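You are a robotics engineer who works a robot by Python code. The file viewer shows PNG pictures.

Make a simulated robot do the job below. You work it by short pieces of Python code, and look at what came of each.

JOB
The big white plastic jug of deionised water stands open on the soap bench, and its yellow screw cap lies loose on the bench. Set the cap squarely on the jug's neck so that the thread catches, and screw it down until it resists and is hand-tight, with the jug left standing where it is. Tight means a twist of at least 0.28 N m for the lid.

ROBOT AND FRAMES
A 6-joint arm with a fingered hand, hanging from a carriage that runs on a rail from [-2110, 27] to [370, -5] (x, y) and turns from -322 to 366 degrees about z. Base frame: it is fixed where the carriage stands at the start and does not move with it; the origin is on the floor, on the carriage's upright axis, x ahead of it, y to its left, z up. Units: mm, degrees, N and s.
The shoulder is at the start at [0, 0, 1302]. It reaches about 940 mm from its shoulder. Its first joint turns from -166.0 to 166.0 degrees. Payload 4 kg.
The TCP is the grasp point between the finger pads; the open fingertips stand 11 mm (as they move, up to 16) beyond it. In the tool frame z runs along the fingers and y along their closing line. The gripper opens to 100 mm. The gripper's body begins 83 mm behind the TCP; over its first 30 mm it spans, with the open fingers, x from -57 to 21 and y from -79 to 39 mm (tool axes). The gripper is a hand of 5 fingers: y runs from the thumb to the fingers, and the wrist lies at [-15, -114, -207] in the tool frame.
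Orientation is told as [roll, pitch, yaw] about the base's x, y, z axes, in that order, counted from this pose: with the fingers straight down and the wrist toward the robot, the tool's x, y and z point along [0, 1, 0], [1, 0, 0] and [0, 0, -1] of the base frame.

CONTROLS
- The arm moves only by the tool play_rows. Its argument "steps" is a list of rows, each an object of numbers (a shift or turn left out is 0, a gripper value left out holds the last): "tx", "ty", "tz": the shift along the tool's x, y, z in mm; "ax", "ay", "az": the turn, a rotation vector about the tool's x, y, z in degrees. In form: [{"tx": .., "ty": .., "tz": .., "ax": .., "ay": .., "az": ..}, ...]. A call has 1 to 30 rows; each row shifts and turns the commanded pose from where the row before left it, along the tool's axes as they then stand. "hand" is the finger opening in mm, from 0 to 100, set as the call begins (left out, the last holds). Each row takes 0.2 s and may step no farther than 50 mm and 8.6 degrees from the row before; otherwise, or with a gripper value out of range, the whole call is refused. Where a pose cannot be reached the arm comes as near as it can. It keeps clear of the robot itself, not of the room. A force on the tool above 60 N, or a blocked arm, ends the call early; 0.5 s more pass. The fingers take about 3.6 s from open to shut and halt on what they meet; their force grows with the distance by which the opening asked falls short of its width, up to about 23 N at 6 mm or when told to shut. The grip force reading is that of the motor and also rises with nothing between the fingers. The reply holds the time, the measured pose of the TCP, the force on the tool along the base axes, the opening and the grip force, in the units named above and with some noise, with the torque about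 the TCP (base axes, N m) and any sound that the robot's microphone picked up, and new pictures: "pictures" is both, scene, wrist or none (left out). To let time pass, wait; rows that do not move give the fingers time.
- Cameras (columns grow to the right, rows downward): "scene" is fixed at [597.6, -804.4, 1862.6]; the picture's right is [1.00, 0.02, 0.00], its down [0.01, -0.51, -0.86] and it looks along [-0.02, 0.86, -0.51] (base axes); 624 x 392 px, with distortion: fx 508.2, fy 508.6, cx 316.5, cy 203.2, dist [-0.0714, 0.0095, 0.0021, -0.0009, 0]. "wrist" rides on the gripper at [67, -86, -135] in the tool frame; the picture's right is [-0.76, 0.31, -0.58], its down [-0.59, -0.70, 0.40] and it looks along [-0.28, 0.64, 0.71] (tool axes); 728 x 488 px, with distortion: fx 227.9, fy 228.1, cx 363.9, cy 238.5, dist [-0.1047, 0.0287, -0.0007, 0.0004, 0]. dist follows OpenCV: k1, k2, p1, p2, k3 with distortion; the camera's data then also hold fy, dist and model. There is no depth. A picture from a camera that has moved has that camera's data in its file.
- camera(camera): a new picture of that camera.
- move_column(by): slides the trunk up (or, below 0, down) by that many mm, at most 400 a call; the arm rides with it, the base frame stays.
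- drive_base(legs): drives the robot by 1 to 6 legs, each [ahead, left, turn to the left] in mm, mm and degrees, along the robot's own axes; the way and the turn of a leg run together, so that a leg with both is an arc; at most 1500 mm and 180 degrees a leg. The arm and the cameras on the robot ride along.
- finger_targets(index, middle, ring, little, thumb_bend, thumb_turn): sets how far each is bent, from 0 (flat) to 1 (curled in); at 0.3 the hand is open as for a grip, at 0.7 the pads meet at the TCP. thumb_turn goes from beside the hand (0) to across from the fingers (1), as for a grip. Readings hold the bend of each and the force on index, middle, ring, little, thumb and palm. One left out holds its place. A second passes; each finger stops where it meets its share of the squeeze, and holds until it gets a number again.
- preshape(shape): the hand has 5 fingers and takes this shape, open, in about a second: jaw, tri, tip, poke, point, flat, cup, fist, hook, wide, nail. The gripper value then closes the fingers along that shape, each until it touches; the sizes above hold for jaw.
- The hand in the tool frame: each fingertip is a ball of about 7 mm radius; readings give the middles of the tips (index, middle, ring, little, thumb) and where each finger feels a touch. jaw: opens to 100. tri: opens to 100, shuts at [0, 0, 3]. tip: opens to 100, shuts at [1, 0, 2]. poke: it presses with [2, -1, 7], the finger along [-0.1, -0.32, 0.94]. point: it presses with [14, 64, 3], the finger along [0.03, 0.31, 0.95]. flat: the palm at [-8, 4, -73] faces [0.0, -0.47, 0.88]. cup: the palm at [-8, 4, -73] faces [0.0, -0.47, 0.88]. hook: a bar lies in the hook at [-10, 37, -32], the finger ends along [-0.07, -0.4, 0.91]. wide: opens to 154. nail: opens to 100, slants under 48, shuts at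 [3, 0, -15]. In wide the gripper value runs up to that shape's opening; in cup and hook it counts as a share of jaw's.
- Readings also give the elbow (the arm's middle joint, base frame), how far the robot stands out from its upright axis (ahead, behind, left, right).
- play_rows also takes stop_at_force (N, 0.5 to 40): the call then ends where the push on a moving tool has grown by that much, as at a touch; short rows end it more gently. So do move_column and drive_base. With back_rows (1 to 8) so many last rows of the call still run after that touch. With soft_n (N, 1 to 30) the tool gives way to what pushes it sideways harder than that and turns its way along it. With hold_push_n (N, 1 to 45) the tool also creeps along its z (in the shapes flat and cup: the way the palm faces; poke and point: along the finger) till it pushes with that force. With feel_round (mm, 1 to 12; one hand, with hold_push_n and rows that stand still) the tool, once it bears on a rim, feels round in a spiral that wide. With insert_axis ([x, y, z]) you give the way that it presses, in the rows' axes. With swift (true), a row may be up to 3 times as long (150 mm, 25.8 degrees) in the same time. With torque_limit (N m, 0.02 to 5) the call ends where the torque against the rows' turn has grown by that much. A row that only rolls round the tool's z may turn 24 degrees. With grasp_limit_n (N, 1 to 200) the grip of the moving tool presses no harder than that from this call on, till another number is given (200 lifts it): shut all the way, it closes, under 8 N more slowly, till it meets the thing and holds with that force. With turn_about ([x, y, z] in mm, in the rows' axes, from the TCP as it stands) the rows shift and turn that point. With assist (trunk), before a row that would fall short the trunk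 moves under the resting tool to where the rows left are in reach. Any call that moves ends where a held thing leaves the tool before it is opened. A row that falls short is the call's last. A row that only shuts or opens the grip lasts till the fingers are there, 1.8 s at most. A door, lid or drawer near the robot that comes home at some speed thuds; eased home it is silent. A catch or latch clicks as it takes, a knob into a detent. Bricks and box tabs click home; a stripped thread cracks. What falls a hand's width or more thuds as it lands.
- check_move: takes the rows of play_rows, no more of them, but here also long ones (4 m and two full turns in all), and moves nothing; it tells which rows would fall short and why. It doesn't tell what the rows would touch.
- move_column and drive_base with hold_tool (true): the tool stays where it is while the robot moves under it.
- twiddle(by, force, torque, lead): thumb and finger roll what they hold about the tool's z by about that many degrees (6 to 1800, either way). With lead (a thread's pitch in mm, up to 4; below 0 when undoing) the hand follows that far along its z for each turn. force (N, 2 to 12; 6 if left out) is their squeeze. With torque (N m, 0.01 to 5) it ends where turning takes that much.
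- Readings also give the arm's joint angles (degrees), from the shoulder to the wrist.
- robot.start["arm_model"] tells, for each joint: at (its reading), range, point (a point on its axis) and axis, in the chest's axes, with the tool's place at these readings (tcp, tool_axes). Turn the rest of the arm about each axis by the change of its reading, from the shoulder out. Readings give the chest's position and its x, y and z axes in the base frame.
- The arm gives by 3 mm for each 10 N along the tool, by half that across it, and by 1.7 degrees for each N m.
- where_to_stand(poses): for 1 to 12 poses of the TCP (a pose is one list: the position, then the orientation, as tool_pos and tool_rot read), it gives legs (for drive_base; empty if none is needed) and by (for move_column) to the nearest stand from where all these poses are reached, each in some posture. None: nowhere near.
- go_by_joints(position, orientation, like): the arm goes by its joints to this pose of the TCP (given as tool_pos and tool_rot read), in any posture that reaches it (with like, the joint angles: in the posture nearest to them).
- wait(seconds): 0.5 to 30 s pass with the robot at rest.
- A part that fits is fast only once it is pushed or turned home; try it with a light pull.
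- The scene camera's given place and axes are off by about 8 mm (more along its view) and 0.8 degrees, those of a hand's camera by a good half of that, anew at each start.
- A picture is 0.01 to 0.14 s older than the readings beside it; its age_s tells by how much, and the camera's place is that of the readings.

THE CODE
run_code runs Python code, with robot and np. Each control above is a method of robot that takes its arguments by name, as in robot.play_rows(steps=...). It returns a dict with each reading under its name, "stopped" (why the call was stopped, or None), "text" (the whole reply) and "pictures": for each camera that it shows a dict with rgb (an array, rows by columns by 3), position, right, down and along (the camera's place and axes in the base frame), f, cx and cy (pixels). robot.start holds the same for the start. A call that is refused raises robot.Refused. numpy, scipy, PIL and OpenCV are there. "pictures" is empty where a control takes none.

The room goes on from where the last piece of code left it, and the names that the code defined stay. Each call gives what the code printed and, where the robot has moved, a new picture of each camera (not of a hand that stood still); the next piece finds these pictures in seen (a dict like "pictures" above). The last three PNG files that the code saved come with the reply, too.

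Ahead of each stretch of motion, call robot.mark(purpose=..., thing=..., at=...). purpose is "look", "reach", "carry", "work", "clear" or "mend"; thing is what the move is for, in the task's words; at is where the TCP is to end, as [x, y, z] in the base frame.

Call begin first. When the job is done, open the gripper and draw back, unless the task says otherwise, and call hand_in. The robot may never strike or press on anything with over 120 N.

Request:
begin()

```text
The code runs in /workdir/runs/start0.
time_s: 0.0
tool_pos: [609.5, -146.2, 1174.0]
tool_rot: [-0.1, -0.1, -0.1]
force: [0.3, -0.5, -0.3]
moment: [-0.01, 0.02, 0.0]
opening: 100.0
grasp_force: 0.1
shape: jaw
bend: [0.3, 0.3, 0.3, 0.3, 0.3, 0.98]
finger forces: [0.0, 0.1, 0.0, 0.0, 0.0, 0.0]
fingertips: [[6.3, 55.2, -0.1], [-10.9, 56.5, 4.1], [-28.4, 57.5, -0.8], [-43.8, 53.2, -21.5], [0.1, -57.3, 3.3]]
joint angles: [14.8, 55.0, 0.0, 94.9, 21.1, -115.2, -31.2]
elbow: [315.0, -79.0, 1120.6]
trunk travel left (down, up): [-415.0, 185.0]
robot x, y, heading: [0.9, -0.5, 0.0]
stands out: [681.0, 94.0, 119.0, 213.0]
chest position: [0.5, 0.1, 1300.8]
chest axes: [[1.0, 0.0, 0.0], [0.0, 1.0, 0.0], [0.0, 0.0, 1.0]]
at 0 s; pictures: scene, wrist
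```

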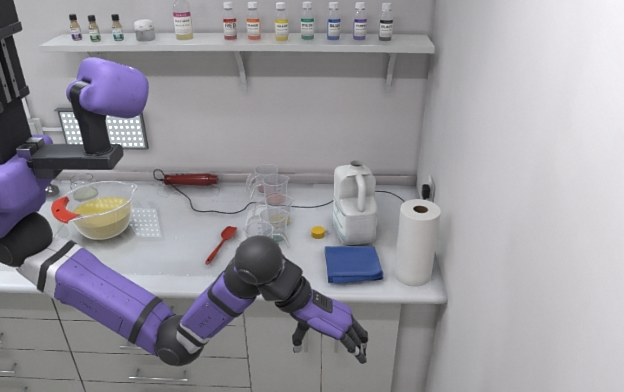

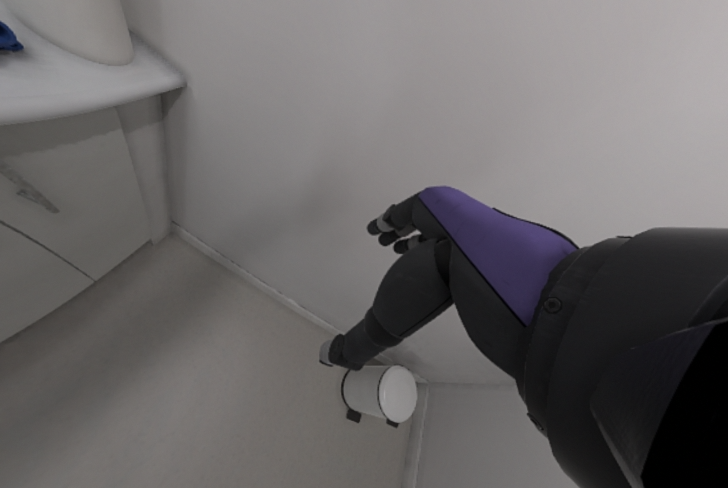

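```python
import numpy as np, cv2
from PIL import Image
s=robot.start
for k,v in s.items():
    if k not in('pictures','text'): print(k,v)
for n,p in s['pictures'].items():
    print(n,{k:v for k,v in p.items() if k!='rgb'})
ims=[robot.camera(camera='scene')['pictures']['scene']['rgb'].astype(float) for i in range(8)]
sc=np.mean(ims,0).astype(np.uint8)
Image.fromarray(sc).resize((1872,1176),Image.BICUBIC).save('s.png')
Image.fromarray(sc[140:310,230:460]).resize((1610,1190),Image.BICUBIC).save('s2.png')
```

```text
stopped None
time_s 0.0
tool_pos [609.5, -146.2, 1174.0]
tool_rot [-0.1, -0.1, -0.1]
force [0.3, -0.5, -0.3]
moment [-0.01, 0.02, 0.0]
opening 100.0
grasp_force 0.1
shape jaw
bend [0.3, 0.3, 0.3, 0.3, 0.3, 0.98]
finger forces [0.0, 0.1, 0.0, 0.0, 0.0, 0.0]
fingertips [[6.3, 55.2, -0.1], [-10.9, 56.5, 4.1], [-28.4, 57.5, -0.8], [-43.8, 53.2, -21.5], [0.1, -57.3, 3.3]]
joint angles [14.8, 55.0, 0.0, 94.9, 21.1, -115.2, -31.2]
elbow [315.0, -79.0, 1120.6]
trunk travel left (down, up) [-415.0, 185.0]
robot x, y, heading [0.9, -0.5, 0.0]
stands out [681.0, 94.0, 119.0, 213.0]
chest position [0.5, 0.1, 1300.8]
chest axes [[1.0, 0.0, 0.0], [0.0, 1.0, 0.0], [0.0, 0.0, 1.0]]
arm_model {'at': [14.85, 55.04, 0.0, 94.85, 21.08, -115.17, -31.17], 'range': [[-164.0, 164.0], [-66.0, 124.0], [0.0, 0.0], [2.0, 147.0], [-84.0, 84.0], [-115.0, 115.0], [-172.0, 172.0]], 'point': [[0.0, 0.0, 102.8], [0.0, 0.0, 0.0], [88.2, -23.4, -63.8], [314.8, -83.4, -182.0], [467.2, -123.8, 15.3], [495.4, -160.4, 78.3], [537.6, -160.5, 22.5]], 'axis': [[0.0, 0.0, -1.0], [-0.2562, -0.9666, 0.0], [0.0, 0.0, 0.0], [-0.2562, -0.9666, 0.0], [0.8362, -0.2216, -0.5016], [-0.4135, -0.8557, -0.3112], [0.6036, -0.0018, -0.7973]], 'slides': [False, False, False, False, False, False, False], 'tcp': [610.1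, -145.8, -128.4], 'tool_axes': [[0.001, 1.0, -0.0014], [1.0, -0.001, 0.0022], [0.0022, -0.0014, -1.0]]}
scene {'position': array([ 597.6, -804.4, 1862.6]), 'right': array([0.9998, 0.0188, 0.    ]), 'down': array([ 0.0095, -0.5057, -0.8627]), 'along': array([-0.0162,  0.8625, -0.5058]), 'f': 508.2, 'cx': 316.5, 'cy': 203.2, 'fy': 508.6, 'dist': array([-0.0714,  0.0095,  0.0021, -0.0009,  0.    ]), 'model': 'radial', 'age_s': 0.069}
wrist {'position': array([ 524.5,  -79.2, 1307.1]), 'right': array([ 0.3042, -0.7562,  0.5792]), 'down': array([-0.7033, -0.5885, -0.3989]), 'along': array([ 0.6425, -0.286 , -0.7109]), 'f': 227.9, 'cx': 363.9, 'cy': 238.5, 'fy': 228.1, 'dist': array([-0.1047,  0.0287, -0.0007,  0.0004,  0.    ]), 'model': 'radial', 'age_s': 0.033}
at 0 s; pictures: s.png, s2.png
```

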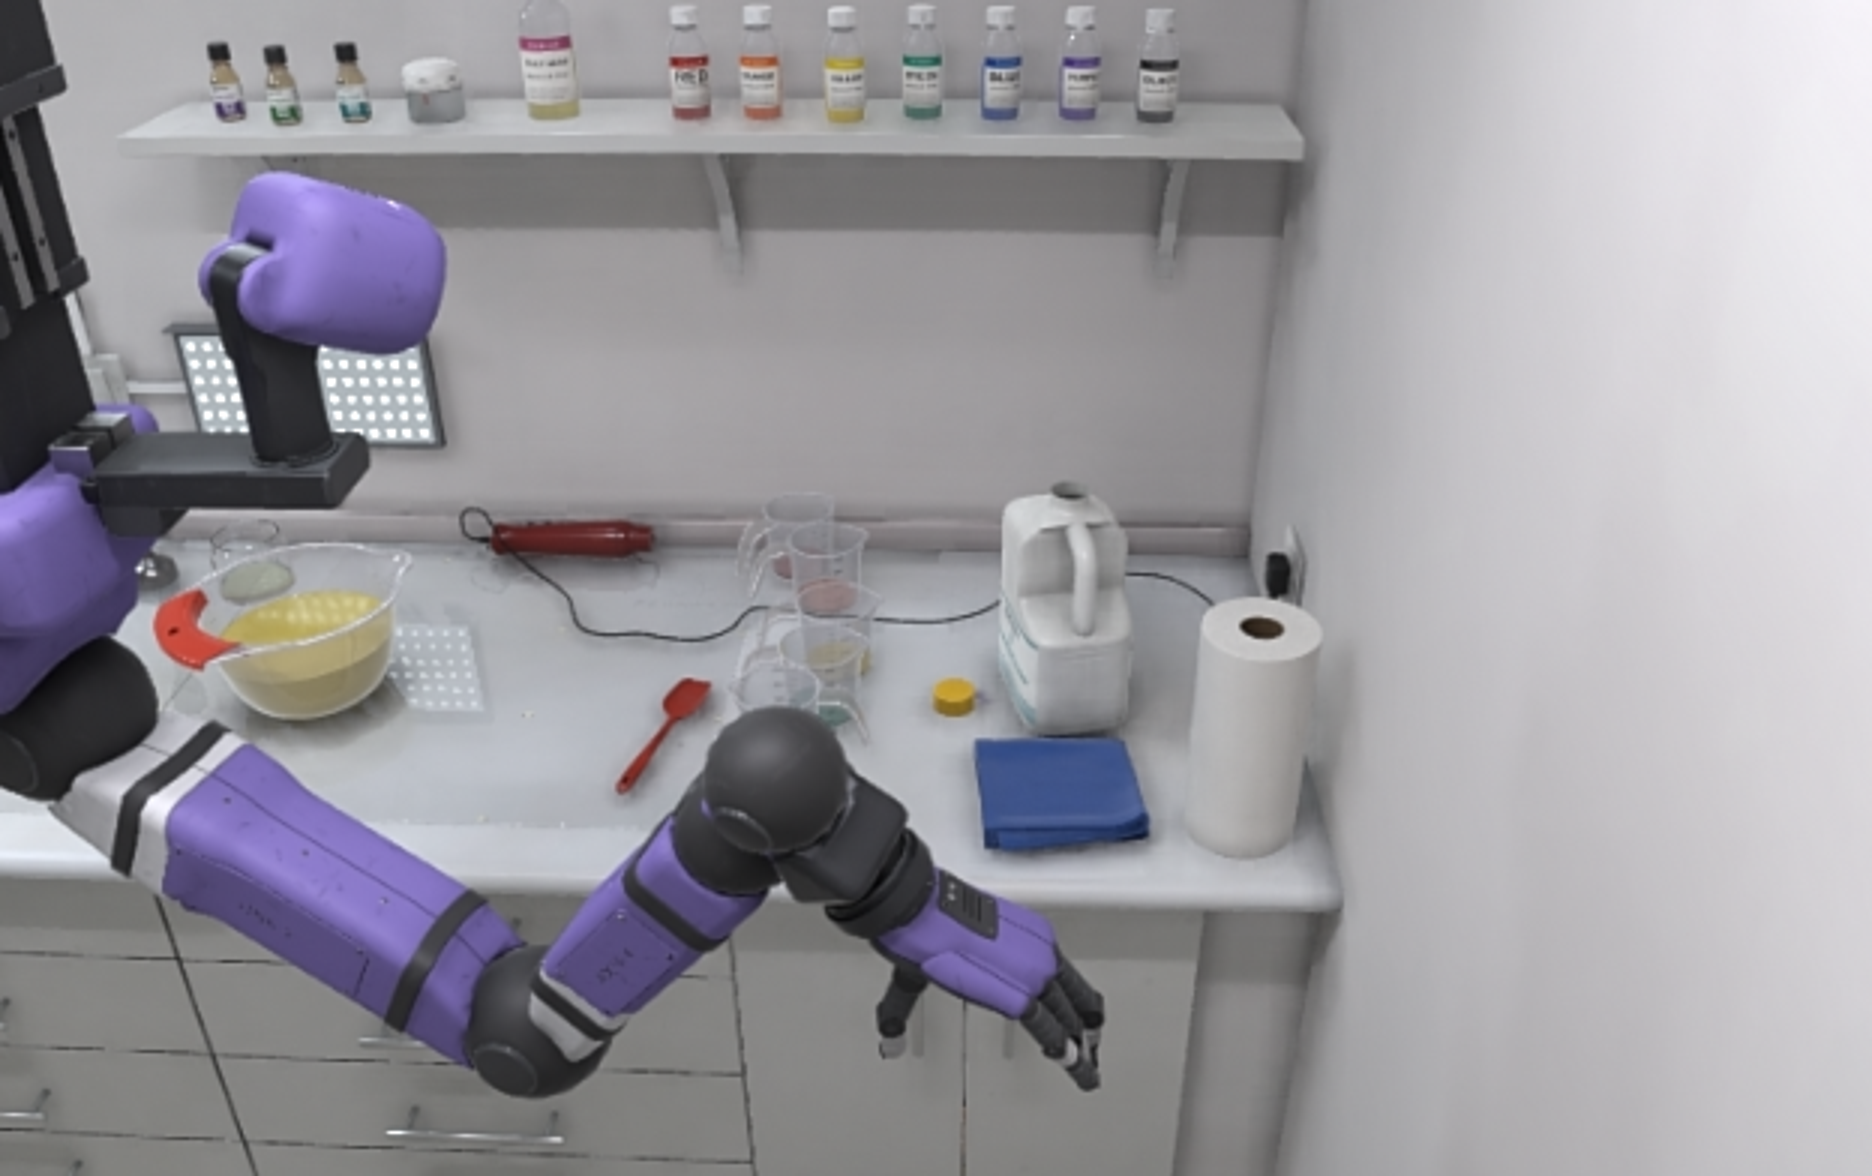

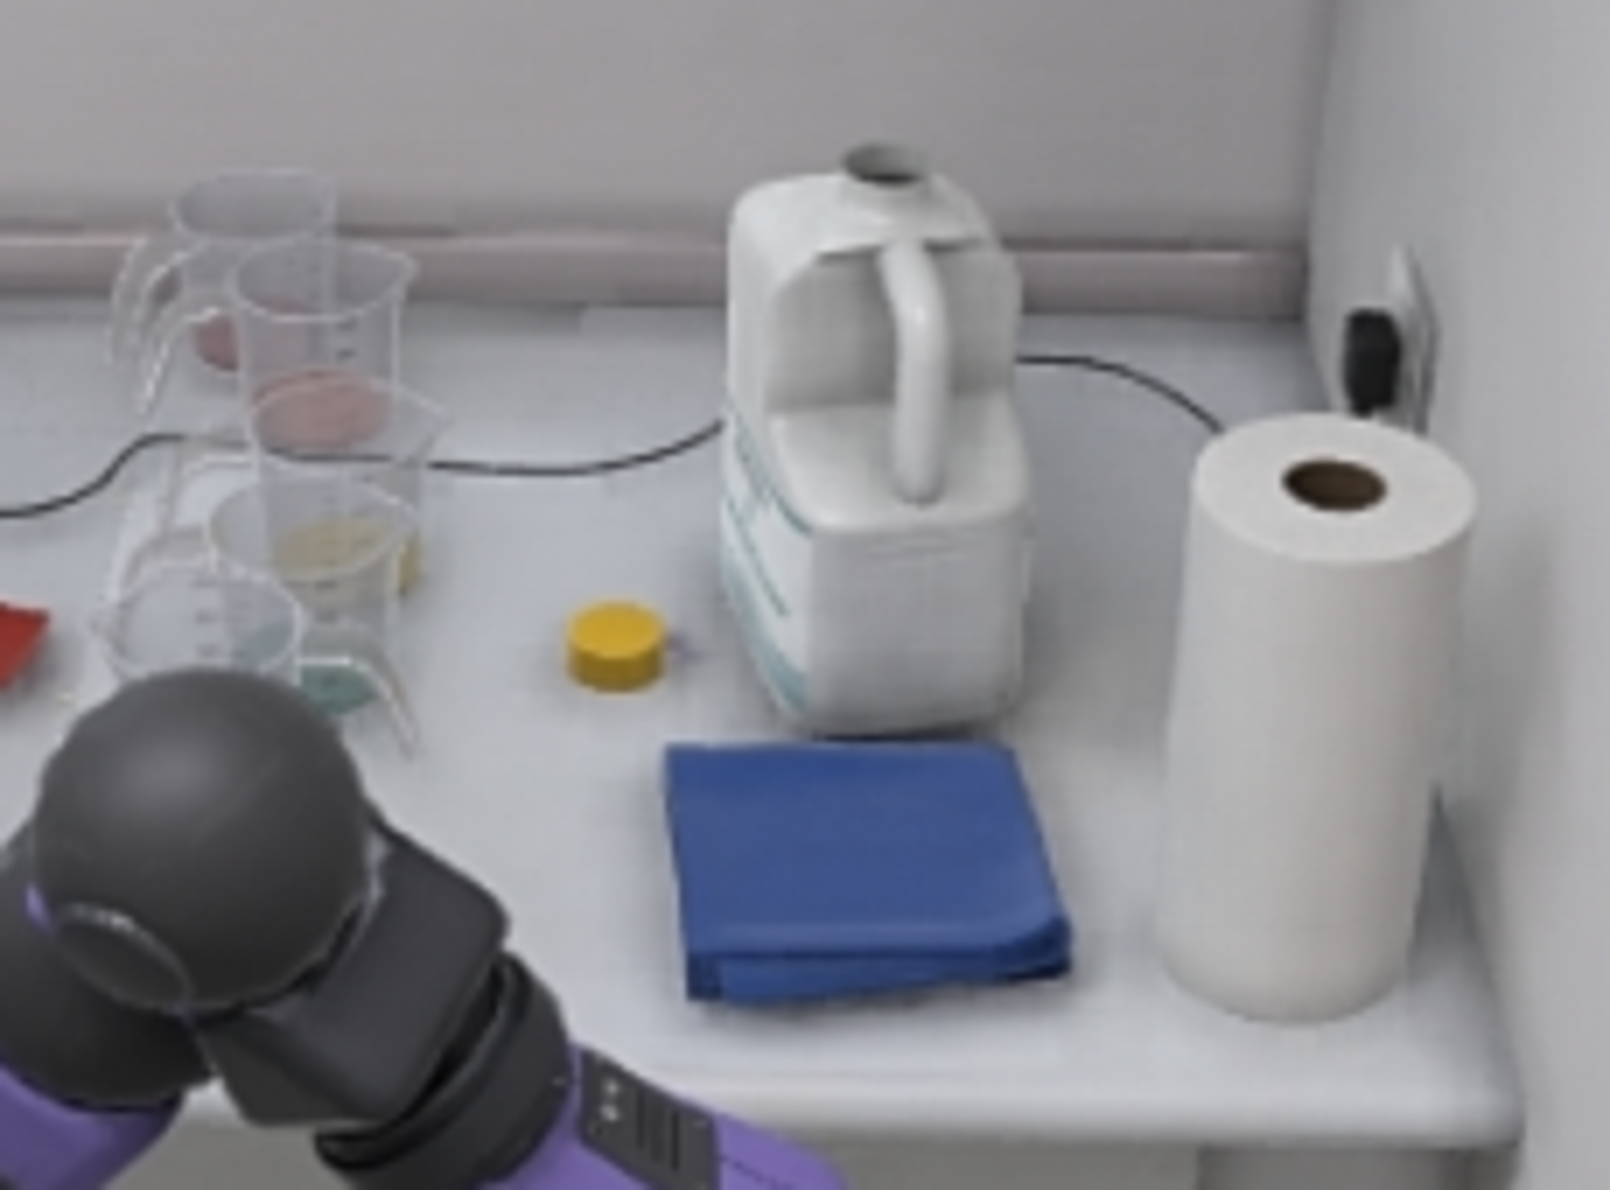

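```python
from scipy.spatial.transform import Rotation as Rot
def grab(cam,n=6):
    ps=[robot.camera(camera=cam)['pictures'][cam] for i in range(n)]
    p=dict(ps[-1]); p['rgb']=np.mean([q['rgb'].astype(float) for q in ps],0).astype(np.uint8)
    for k in('position','right','down','along'): p[k]=np.mean([q[k] for q in ps],0)
    return p
def KD(p): return np.array([[p['f'],0,p['cx']],[0,p['fy'],p['cy']],[0,0,1.]]),np.array(p['dist'],float)
def RC(p):
    M=np.array([p['right'],p['down'],p['along']]).T
    u,_,v=np.linalg.svd(M); return u@v
def ray(p,u,v):
    K,D=KD(p)
    x=cv2.undistortPointsIter(np.array([[[u,v]]],float),K,D,None,None,(3,100,1e-9))[0,0]
    d=RC(p)@np.array([x[0],x[1],1]); return np.array(p['position'],float),d/np.linalg.norm(d)
def proj(p,X):
    K,D=KD(p); X=np.atleast_2d(np.array(X,float))
    Xc=(X-p['position'])@RC(p)
    return cv2.projectPoints(Xc,np.zeros(3),np.zeros(3),K,D)[0][:,0]
def atz(p,u,v,z):
    o,d=ray(p,u,v); return o+d*(z-o[2])/d[2]
def tri(rs):
    A=np.zeros((3,3));b=np.zeros(3)
    for o,d in rs:
        M=np.eye(3)-np.outer(d,d);A+=M;b+=M@o
    X=np.linalg.solve(A,b)
    return X,[np.linalg.norm(np.cross(X-o,d)) for o,d in rs]
def crop(p,x0,y0,x1,y1,sc,name,pts=None,gain=1.0):
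    im=np.clip(p['rgb'][y0:y1,x0:x1]*gain,0,255).astype(np.uint8)
    im=cv2.resize(im,None,fx=sc,fy=sc,interpolation=cv2.INTER_CUBIC)
    st=10 if (x1-x0)<200 else 50
    for x in range((x0//st+1)*st,x1,st):
        X=int((x-x0+.5)*sc);cv2.line(im,(X,0),(X,10),(255,0,0),1);cv2.putText(im,str(x),(X-12,22),0,.4,(255,0,0))
    for y in range((y0//st+1)*st,y1,st):
        Y=int((y-y0+.5)*sc);cv2.line(im,(0,Y),(10,Y),(255,0,0),1);cv2.putText(im,str(y),(12,Y+4),0,.4,(255,0,0))
    if pts is not None:
        for u,v in pts: cv2.circle(im,(int((u-x0+.5)*sc),int((v-y0+.5)*sc)),2,(0,255,0),-1)
    Image.fromarray(im).save(name)
S0=grab('scene');W0=grab('wrist')
crop(W0,0,0,220,140,7,'w.png',gain=1.4)
R0=np.array([[0,1,0],[1,0,0],[0,0,-1.]]).T
def Rof(rot): return Rot.from_euler('xyz',rot,degrees=True).as_matrix()@R0
def rotof(R): return Rot.from_matrix(R@R0.T).as_euler('xyz',degrees=True)
tips=np.array(s['fingertips'])@Rof(s['tool_rot']).T+s['tool_pos']
crop(S0,280,230,460,380,8,'s2.png',pts=proj(S0,tips))
crop(W0,290,170,470,400,5,'w2.png',pts=proj(W0,tips),gain=1.4)
```

```text
at 0 s; pictures: w.png, s2.png, w2.png
```

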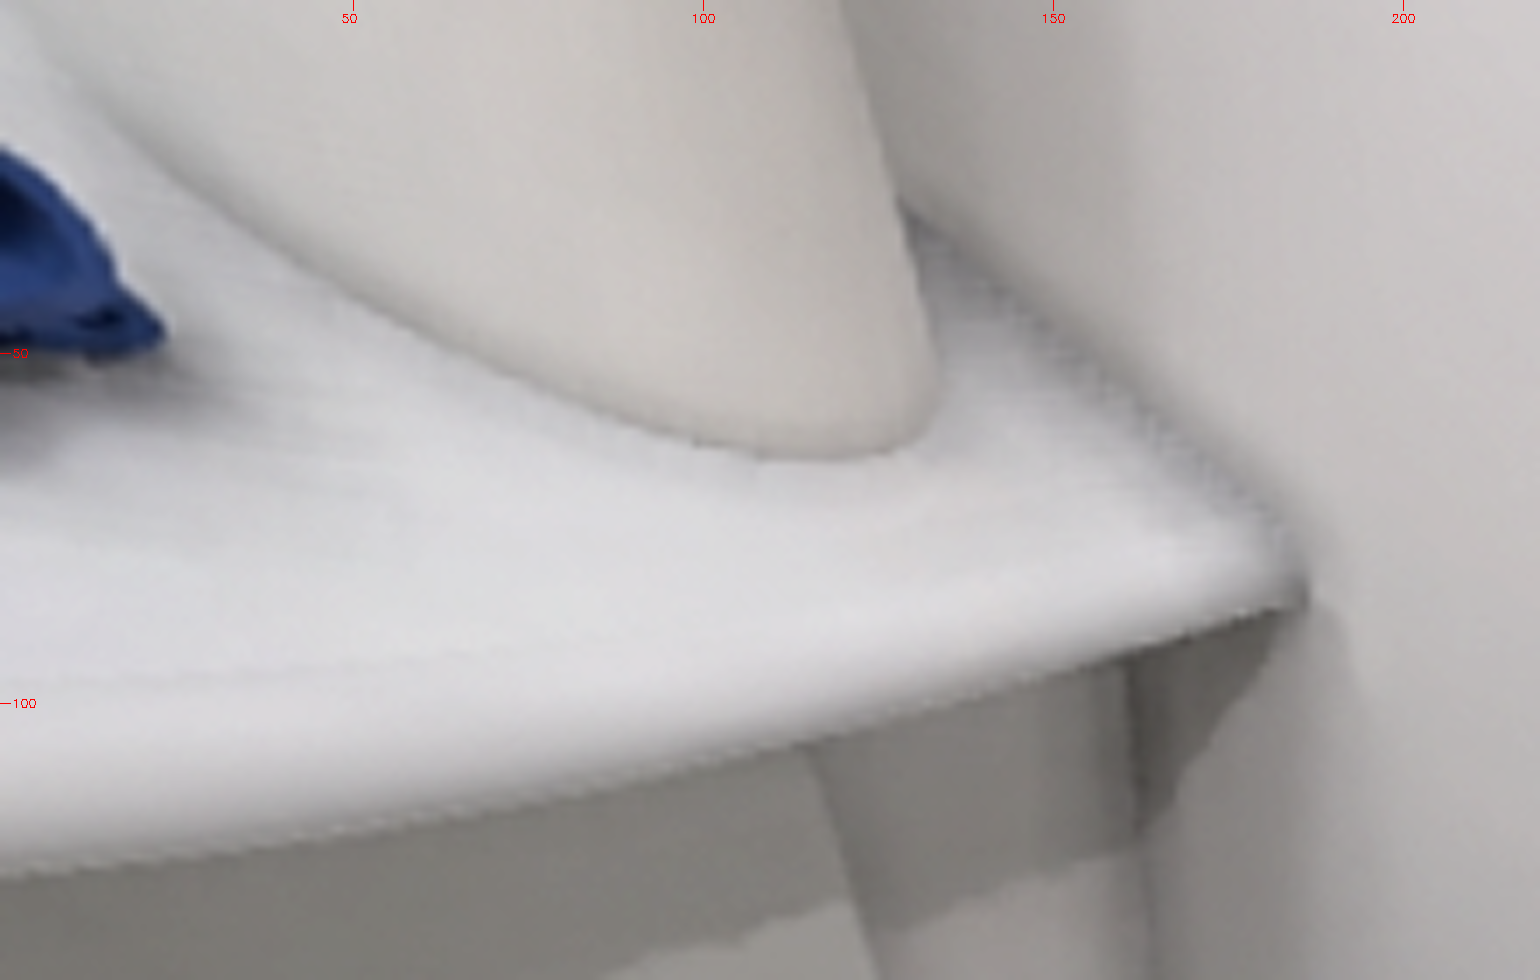

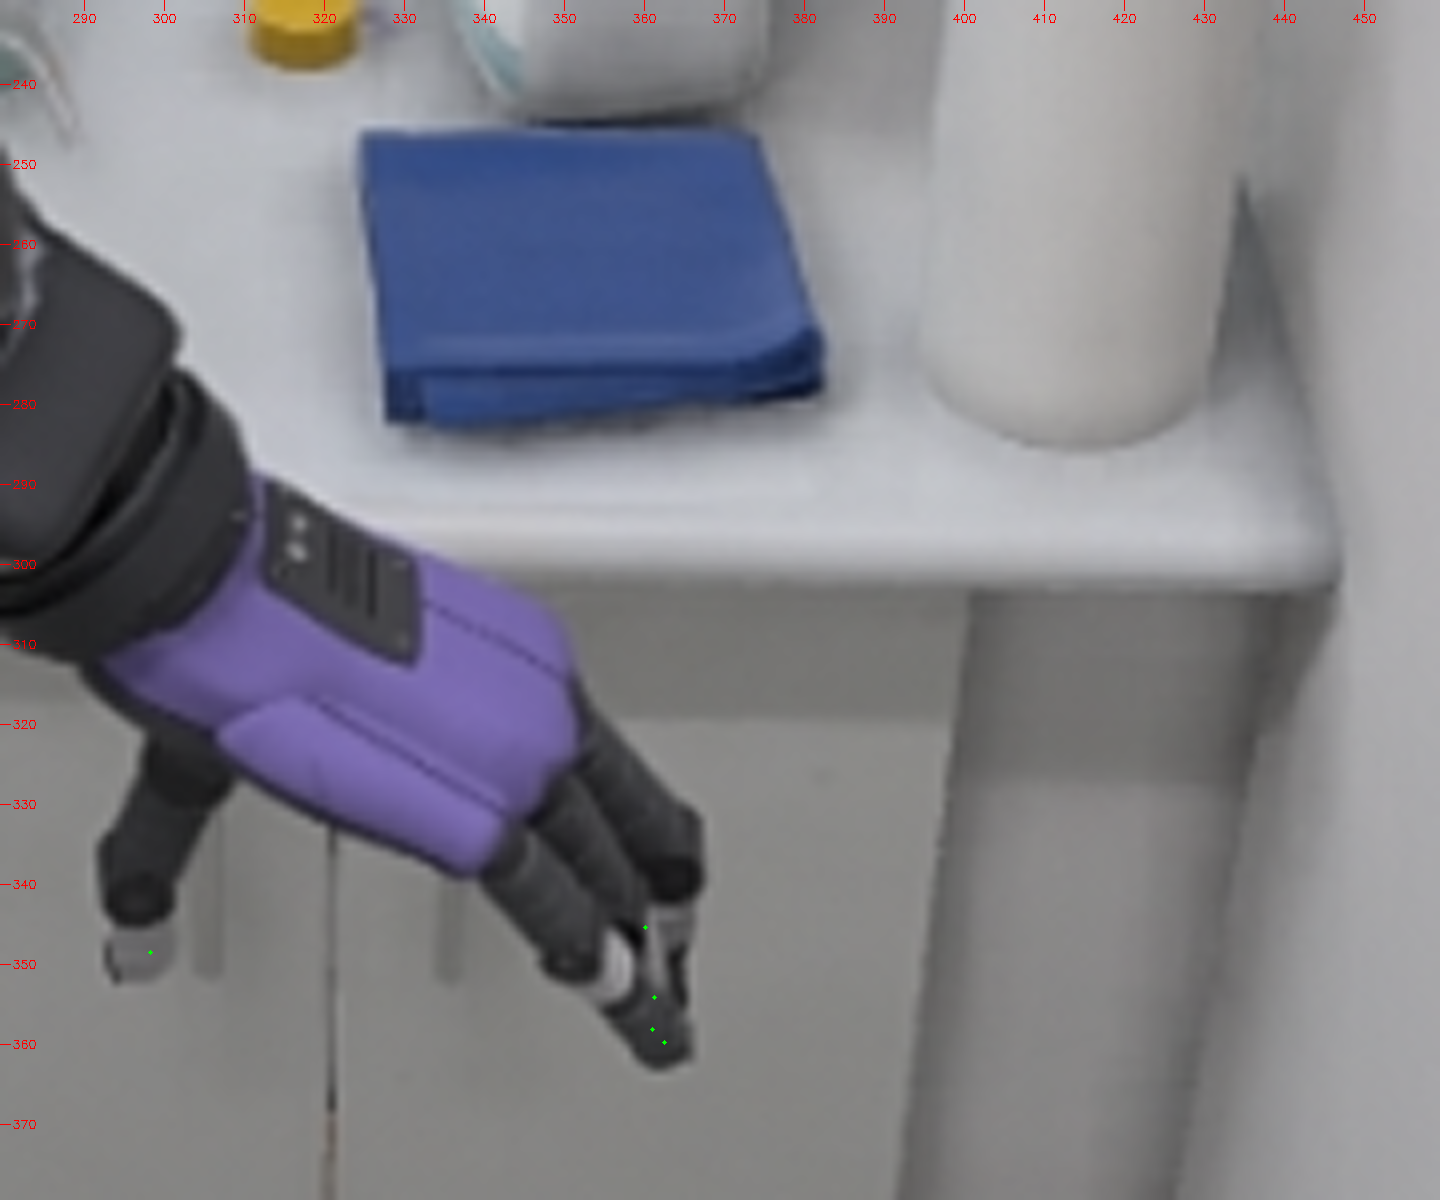

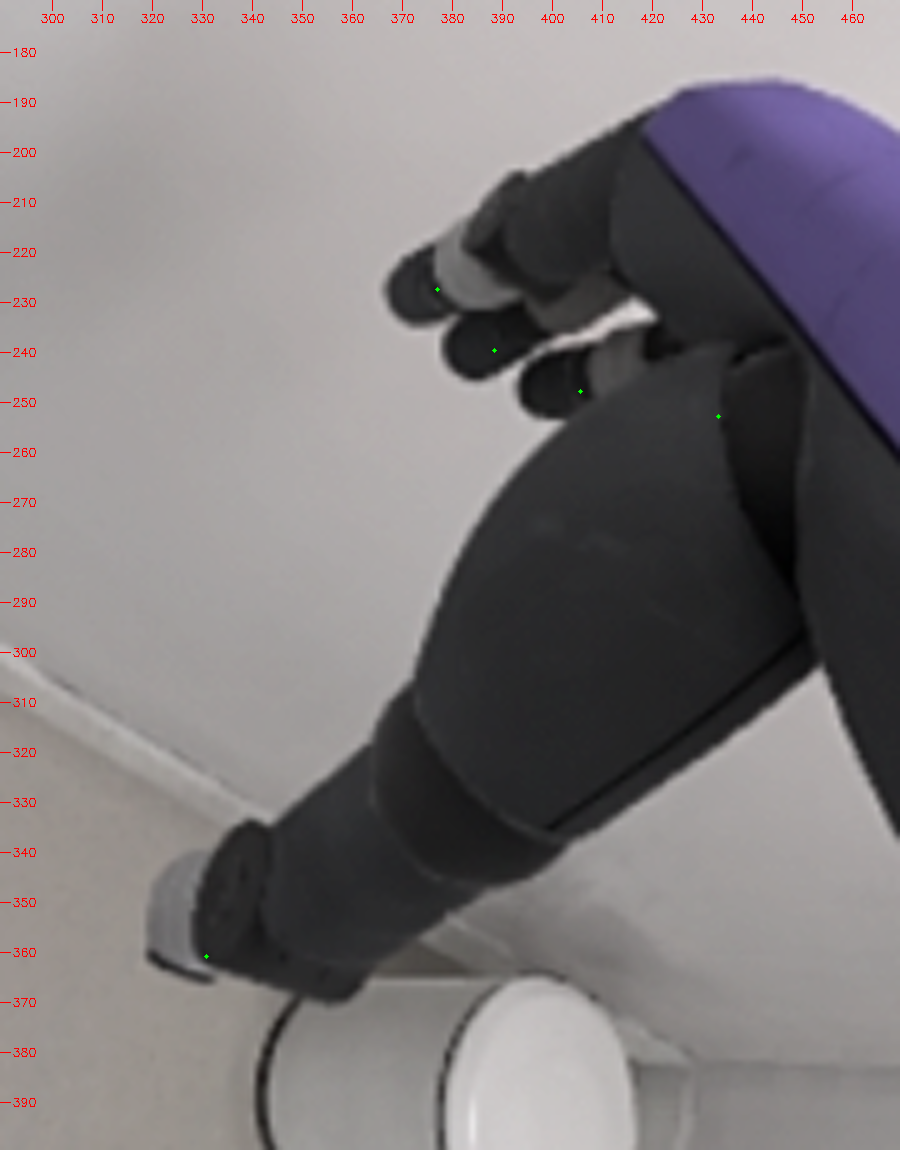

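```python
np.set_printoptions(precision=1,suppress=True)
print('corner',tri([ray(S0,446,303),ray(W0,186,85.5)]))
print('cab',tri([ray(S0,400.8,303.2),ray(W0,114,106)]))
print('cloth',tri([ray(S0,382,278),ray(W0,23,47.5)]))
print('shadow',tri([ray(S0,398.5,319.8),ray(W0,121,128)]))
for z in(880,900,920):
    print(z,'cap front bottom',atz(S0,317.5,238.3,z),'cap top',atz(S0,317.6,230,z+20),np.linalg.norm(atz(S0,310.6,230,z+20)-atz(S0,324.7,230,z+20)))
    print(' jug base front',atz(S0,343,244,z),atz(S0,374,242,z),'left back',atz(S0,333,222,z))
    print(' roll front',atz(S0,414,285.7,z),'back wall',atz(S0,416,185,z),'beaker',atz(S0,277,239,z),atz(S0,279,222,z),atz(S0,288,247,z+30))
for y in (480,500,520,540,560,580,600):
    o,d=ray(S0,356,163);print(o+d*(y-o[1])/d[1])
```

```text
corner (array([943.6, 292.8, 887.5]), [np.float64(6.663696236370689), np.float64(6.663696236370641)])
cab (array([821.6, 335.1, 844.8]), [np.float64(9.713367507911645), np.float64(9.713367507911665)])
cloth (array([764.8, 356.3, 924.2]), [np.float64(7.163654602449387), np.float64(7.163654602449439)])
shadow (array([820.6, 333.1, 785.9]), [np.float64(5.82195369450332), np.float64(5.821953694503286)])
880 cap front bottom [574.  634.2 880. ] cap top [574.  655.3 900. ] 48.45005302894766
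 jug base front [660.3 601.9 880. ] [765.7 615.5 880. ] left back [628.  738.8 880. ]
 roll front [868.3 387.5 880. ] back wall [ 969.9 1026.1  880. ] beaker [435.8 627.3 880. ] [433.8 735.2 880. ] [480.2 538.8 910. ]
900 cap front bottom [574.5 604.9 900. ] cap top [574.4 625.  920. ] 47.44340326728236
 jug base front [659.1 573.2 900. ] [762.3 586.6 900. ] left back [627.3 707.4 900. ]
 roll front [862.8 363.2 900. ] back wall [962.4 988.8 900. ] beaker [439.1 598.2 900. ] [437.1 703.8 900. ] [482.7 510.6 930. ]
920 cap front bottom [575.  575.6 920. ] cap top [574.9 594.6 940. ] 46.43675350561717
 jug base front [657.8 544.6 920. ] [758.9 557.7 920. ] left back [626.7 676.  920. ]
 roll front [857.3 339.  920. ] back wall [954.8 951.6 920. ] beaker [442.4 569.  920. ] [440.4 672.5 920. ] [485.2 482.4 950. ]
[ 684.1  480.  1241. ]
[ 685.4  500.  1231.3]
[ 686.8  520.  1221.7]
[ 688.1  540.  1212. ]
[ 689.5  560.  1202.3]
[ 690.8  580.  1192.6]
[ 692.2  600.  1183. ]
at 0 s; pictures: none, as the robot has not moved
```

```python
from scipy.optimize import least_squares
am=s['arm_model'];AT=np.array(am['at']);PT=np.array(am['point']);AX=np.array(am['axis']);RG=np.array(am['range'])
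J=[0,1,3,4,5,6]
def fk(q):
    R=np.eye(3);t=np.zeros(3);pts=[]
    for i,j in enumerate(J):
        pts.append(R@PT[j]+t)
        Rj=Rot.from_rotvec(AX[j]/np.linalg.norm(AX[j])*np.radians(q[i]-AT[j])).as_matrix()
        t=t+R@(PT[j]-Rj@PT[j]);R=R@Rj
    return R@np.array(am['tcp'])+t,R@np.array(am['tool_axes']).T,np.array(pts)
def ik(p,R,chest,head,q0):
    H=Rot.from_euler('z',head,degrees=True).as_matrix()
    pl=H.T@(np.array(p,float)-chest);Rl=H.T@R
    def f(q):
        a,b,_=fk(q);return np.r_[a-pl,300*Rot.from_matrix(b@Rl.T).as_rotvec()]
    r=least_squares(f,np.clip(q0,RG[J,0]+.01,RG[J,1]-.01),bounds=(RG[J,0],RG[J,1]),max_nfev=60)
    return r.x,np.linalg.norm(r.fun),fk(r.x)[2]@H.T+chest
for bx in(360,):
  for cz in(1302,1400,1480):
    ch=np.array([bx,-5,cz]);print('stand',ch)
    q,e,pts=ik([575,610,930],Rof([0,0,100]),ch,80,AT[J]);print(' cap',q,round(e,1),pts[2])
    for ys in(range(60,220,20),range(40,-100,-20)):
        q=np.array([15,30,60,0,-70,0.])
        for y in ys:
            q,e,pts=ik([697,680,1155],Rof([0,0,y]),ch,80,q);print('  ',y,q,round(e,1),pts[2])
            if e>5:break
print(robot.where_to_stand(poses=[[575,610,930,0,0,100],[697,680,1155,0,0,120],[697,680,1155,0,0,20]])['text'])
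```

```text
stand [ 360   -5 1302]
 cap [   7.    45.8   75.8   84.  -103.4 -107.2] 51.7 [ 445.6  274.6 1070.3]
   60 [ 19.9  69.6  55.5 -22.5 -88.   22.6] 4.9 [ 539.9  308.  1207.9]
   80 [ 25.9  80.7  32.9 -56.  -71.6  33.5] 0.0 [ 578.1  296.8 1278.9]
   100 [ 27.9  94.    2.  -51.8 -56.1   5.8] 11.6 [ 585.7  285.2 1365.2]
   40 [ 21.4  71.4  57.6 -59.3 -98.1  74.8] 43.9 [ 549.4  305.6 1219.2]
stand [ 360   -5 1400]
 cap [ 22.5  38.2  59.9 -51.3 -58.6  10.6] 0.0 [ 499.2  213.6 1131.6]
   60 [ 14.8  60.5  56.2  17.1 -79.4 -12.7] 0.0 [ 503.2  304.9 1249.6]
   80 [ 25.1  68.   41.6 -46.1 -69.2  23.6] 0.0 [ 565.9  288.  1295.4]
   100 [ 27.5  85.2   3.4 -45.3 -51.8  -2.4] 4.6 [ 586.8  291.1 1406.2]
   120 [ 29.3  85.6   2.  -57.2 -50.2 -11.3] 43.3 [ 596.2  283.7 1408.7]
   40 [  7.7  69.   39.9  55.3 -67.  -26.3] 0.0 [ 469.5  337.9 1302.1]
   20 [  5.2  85.8   2.   52.2 -51.6   3.2] 1.9 [ 457.5  355.  1410.4]
   0 [  3.   85.4   2.   64.9 -51.   11.7] 39.7 [ 444.   358.4 1407.5]
stand [ 360   -5 1480]
 cap [ 21.   37.3  46.7 -36.4 -48.3  -6. ] 0.0 [ 491.1  213.2 1207.2]
   60 [ 16.   55.   52.9   7.4 -70.7  -3.8] 0.0 [ 502.4  287.6 1297.5]
   80 [ 24.   60.9  41.4 -33.6 -63.8  11.2] 0.0 [ 551.3  279.  1331.9]
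   100 [ 27.   77.3   6.2 -40.1 -47.7  -8.2] 7.7 [ 582.7  290.8 1434.7]
   40 [  8.7  61.3  40.8  43.  -62.7 -13.7] 0.0 [ 470.   320.4 1334.5]
   20 [  5.6  78.    4.4  46.4 -47.9   9.9] 4.1 [ 459.9  352.2 1439.4]
   0 [  3.5  78.9   2.   57.6 -48.3  20.5] 40.6 [ 446.7  356.2 1445.2]
legs: None
by: None
at 0 s; pictures: scene, wrist
```

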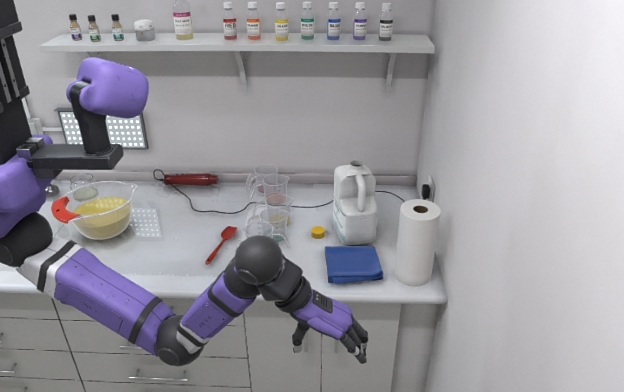

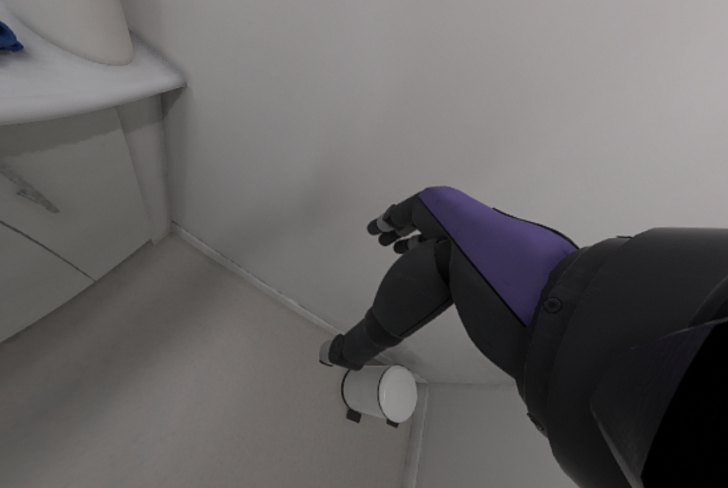

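```python
def show(r,keys=('stopped','time_s','tool_pos','tool_rot','force','moment','opening','grasp_force','finger forces','joint angles','robot x, y, heading','chest position')):
    print({k:r.get(k) for k in keys})
robot.mark(purpose='reach',thing='yellow screw cap',at=[669,548,1294])
r=robot.move_column(by=120);show(r)
r=robot.drive_base(legs=[[368,-5,75]]);print(r['text'])
```

```text
{'stopped': None, 'time_s': 2.0, 'tool_pos': [609.8, -145.3, 1292.2], 'tool_rot': [-0.1, -0.1, 0.0], 'force': [-0.6, -0.1, -0.5], 'moment': [-0.01, -0.01, 0.0], 'opening': 100.0, 'grasp_force': 0.1, 'finger forces': [0.0, 0.0, 0.0, 0.0, 0.0, 0.1], 'joint angles': [14.9, 55.0, 0.0, 94.9, 21.1, -115.1, -31.2], 'robot x, y, heading': [0.9, -0.5, 0.0], 'chest position': [0.6, 0.7, 1422.3]}
time_s: 5.8
tool_pos: [565.7, 552.1, 1293.3]
tool_rot: [-0.1, -0.2, 75.7]
force: [-0.1, -0.1, 0.0]
moment: [-0.02, 0.01, 0.03]
opening: 100.0
grasp_force: 0.1
shape: jaw
bend: [0.3, 0.3, 0.3, 0.3, 0.3, 0.98]
finger forces: [0.0, 0.1, 0.0, 0.0, 0.0, 0.1]
fingertips: [[6.3, 55.2, -0.1], [-10.9, 56.5, 4.1], [-28.4, 57.5, -0.8], [-43.8, 53.2, -21.5], [0.1, -57.3, 3.3]]
joint angles: [14.9, 55.0, 0.0, 94.9, 21.1, -115.2, -31.2]
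elbow: [433.7, 278.8, 1239.6]
trunk travel left (down, up): [-535.0, 65.0]
robot x, y, heading: [275.6, -4.5, 75.8]
stands out: [681.0, 94.0, 119.0, 214.0]
chest position: [275.2, -4.2, 1422.3]
chest axes: [[0.2451, 0.9695, -0.0001], [-0.9695, 0.2451, 0.0], [0.0, 0.0001, 1.0]]
cut short: leg 1
at 6 s; pictures: scene, wrist
```

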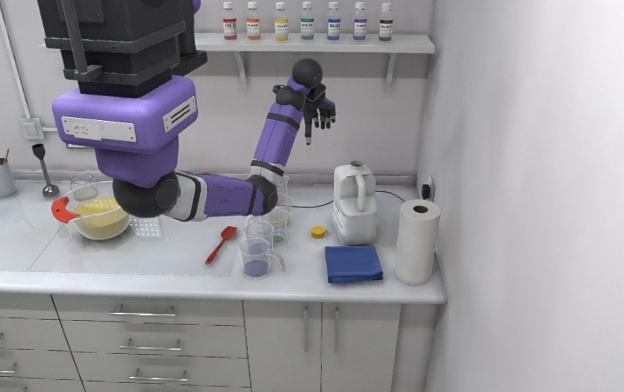

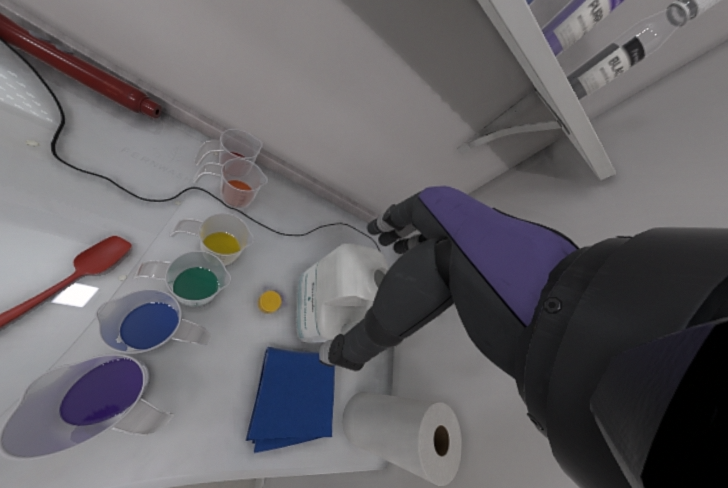

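```python
S1=grab('scene');W1=grab('wrist')
h=np.radians(75.8)
robot.mark(purpose='reach',thing='yellow screw cap',at=[659,551,1293])
r=robot.drive_base(legs=[[94*np.cos(h)-1*np.sin(h),-94*np.sin(h)-1*np.cos(h),0]]);show(r)
S2=grab('scene');W2=grab('wrist')
crop(W1,200,220,480,488,5,'w1.png',gain=1.4)
crop(W2,130,180,410,448,5,'w2.png',gain=1.4)
```

```text
{'stopped': None, 'time_s': 7.1, 'tool_pos': [655.5, 552.2, 1293.5], 'tool_rot': [-0.1, -0.2, 76.0], 'force': [0.1, 0.1, 0.6], 'moment': [-0.01, 0.0, 0.0], 'opening': 100.0, 'grasp_force': 0.0, 'finger forces': [0.0, 0.0, 0.0, 0.1, 0.0, 0.0], 'joint angles': [14.9, 55.0, 0.0, 94.9, 21.1, -115.2, -31.2], 'robot x, y, heading': [366.0, -4.7, 76.0], 'chest position': [366.0, -3.7, 1421.7]}
at 7 s; pictures: scene, wrist, w1.png, w2.png
```

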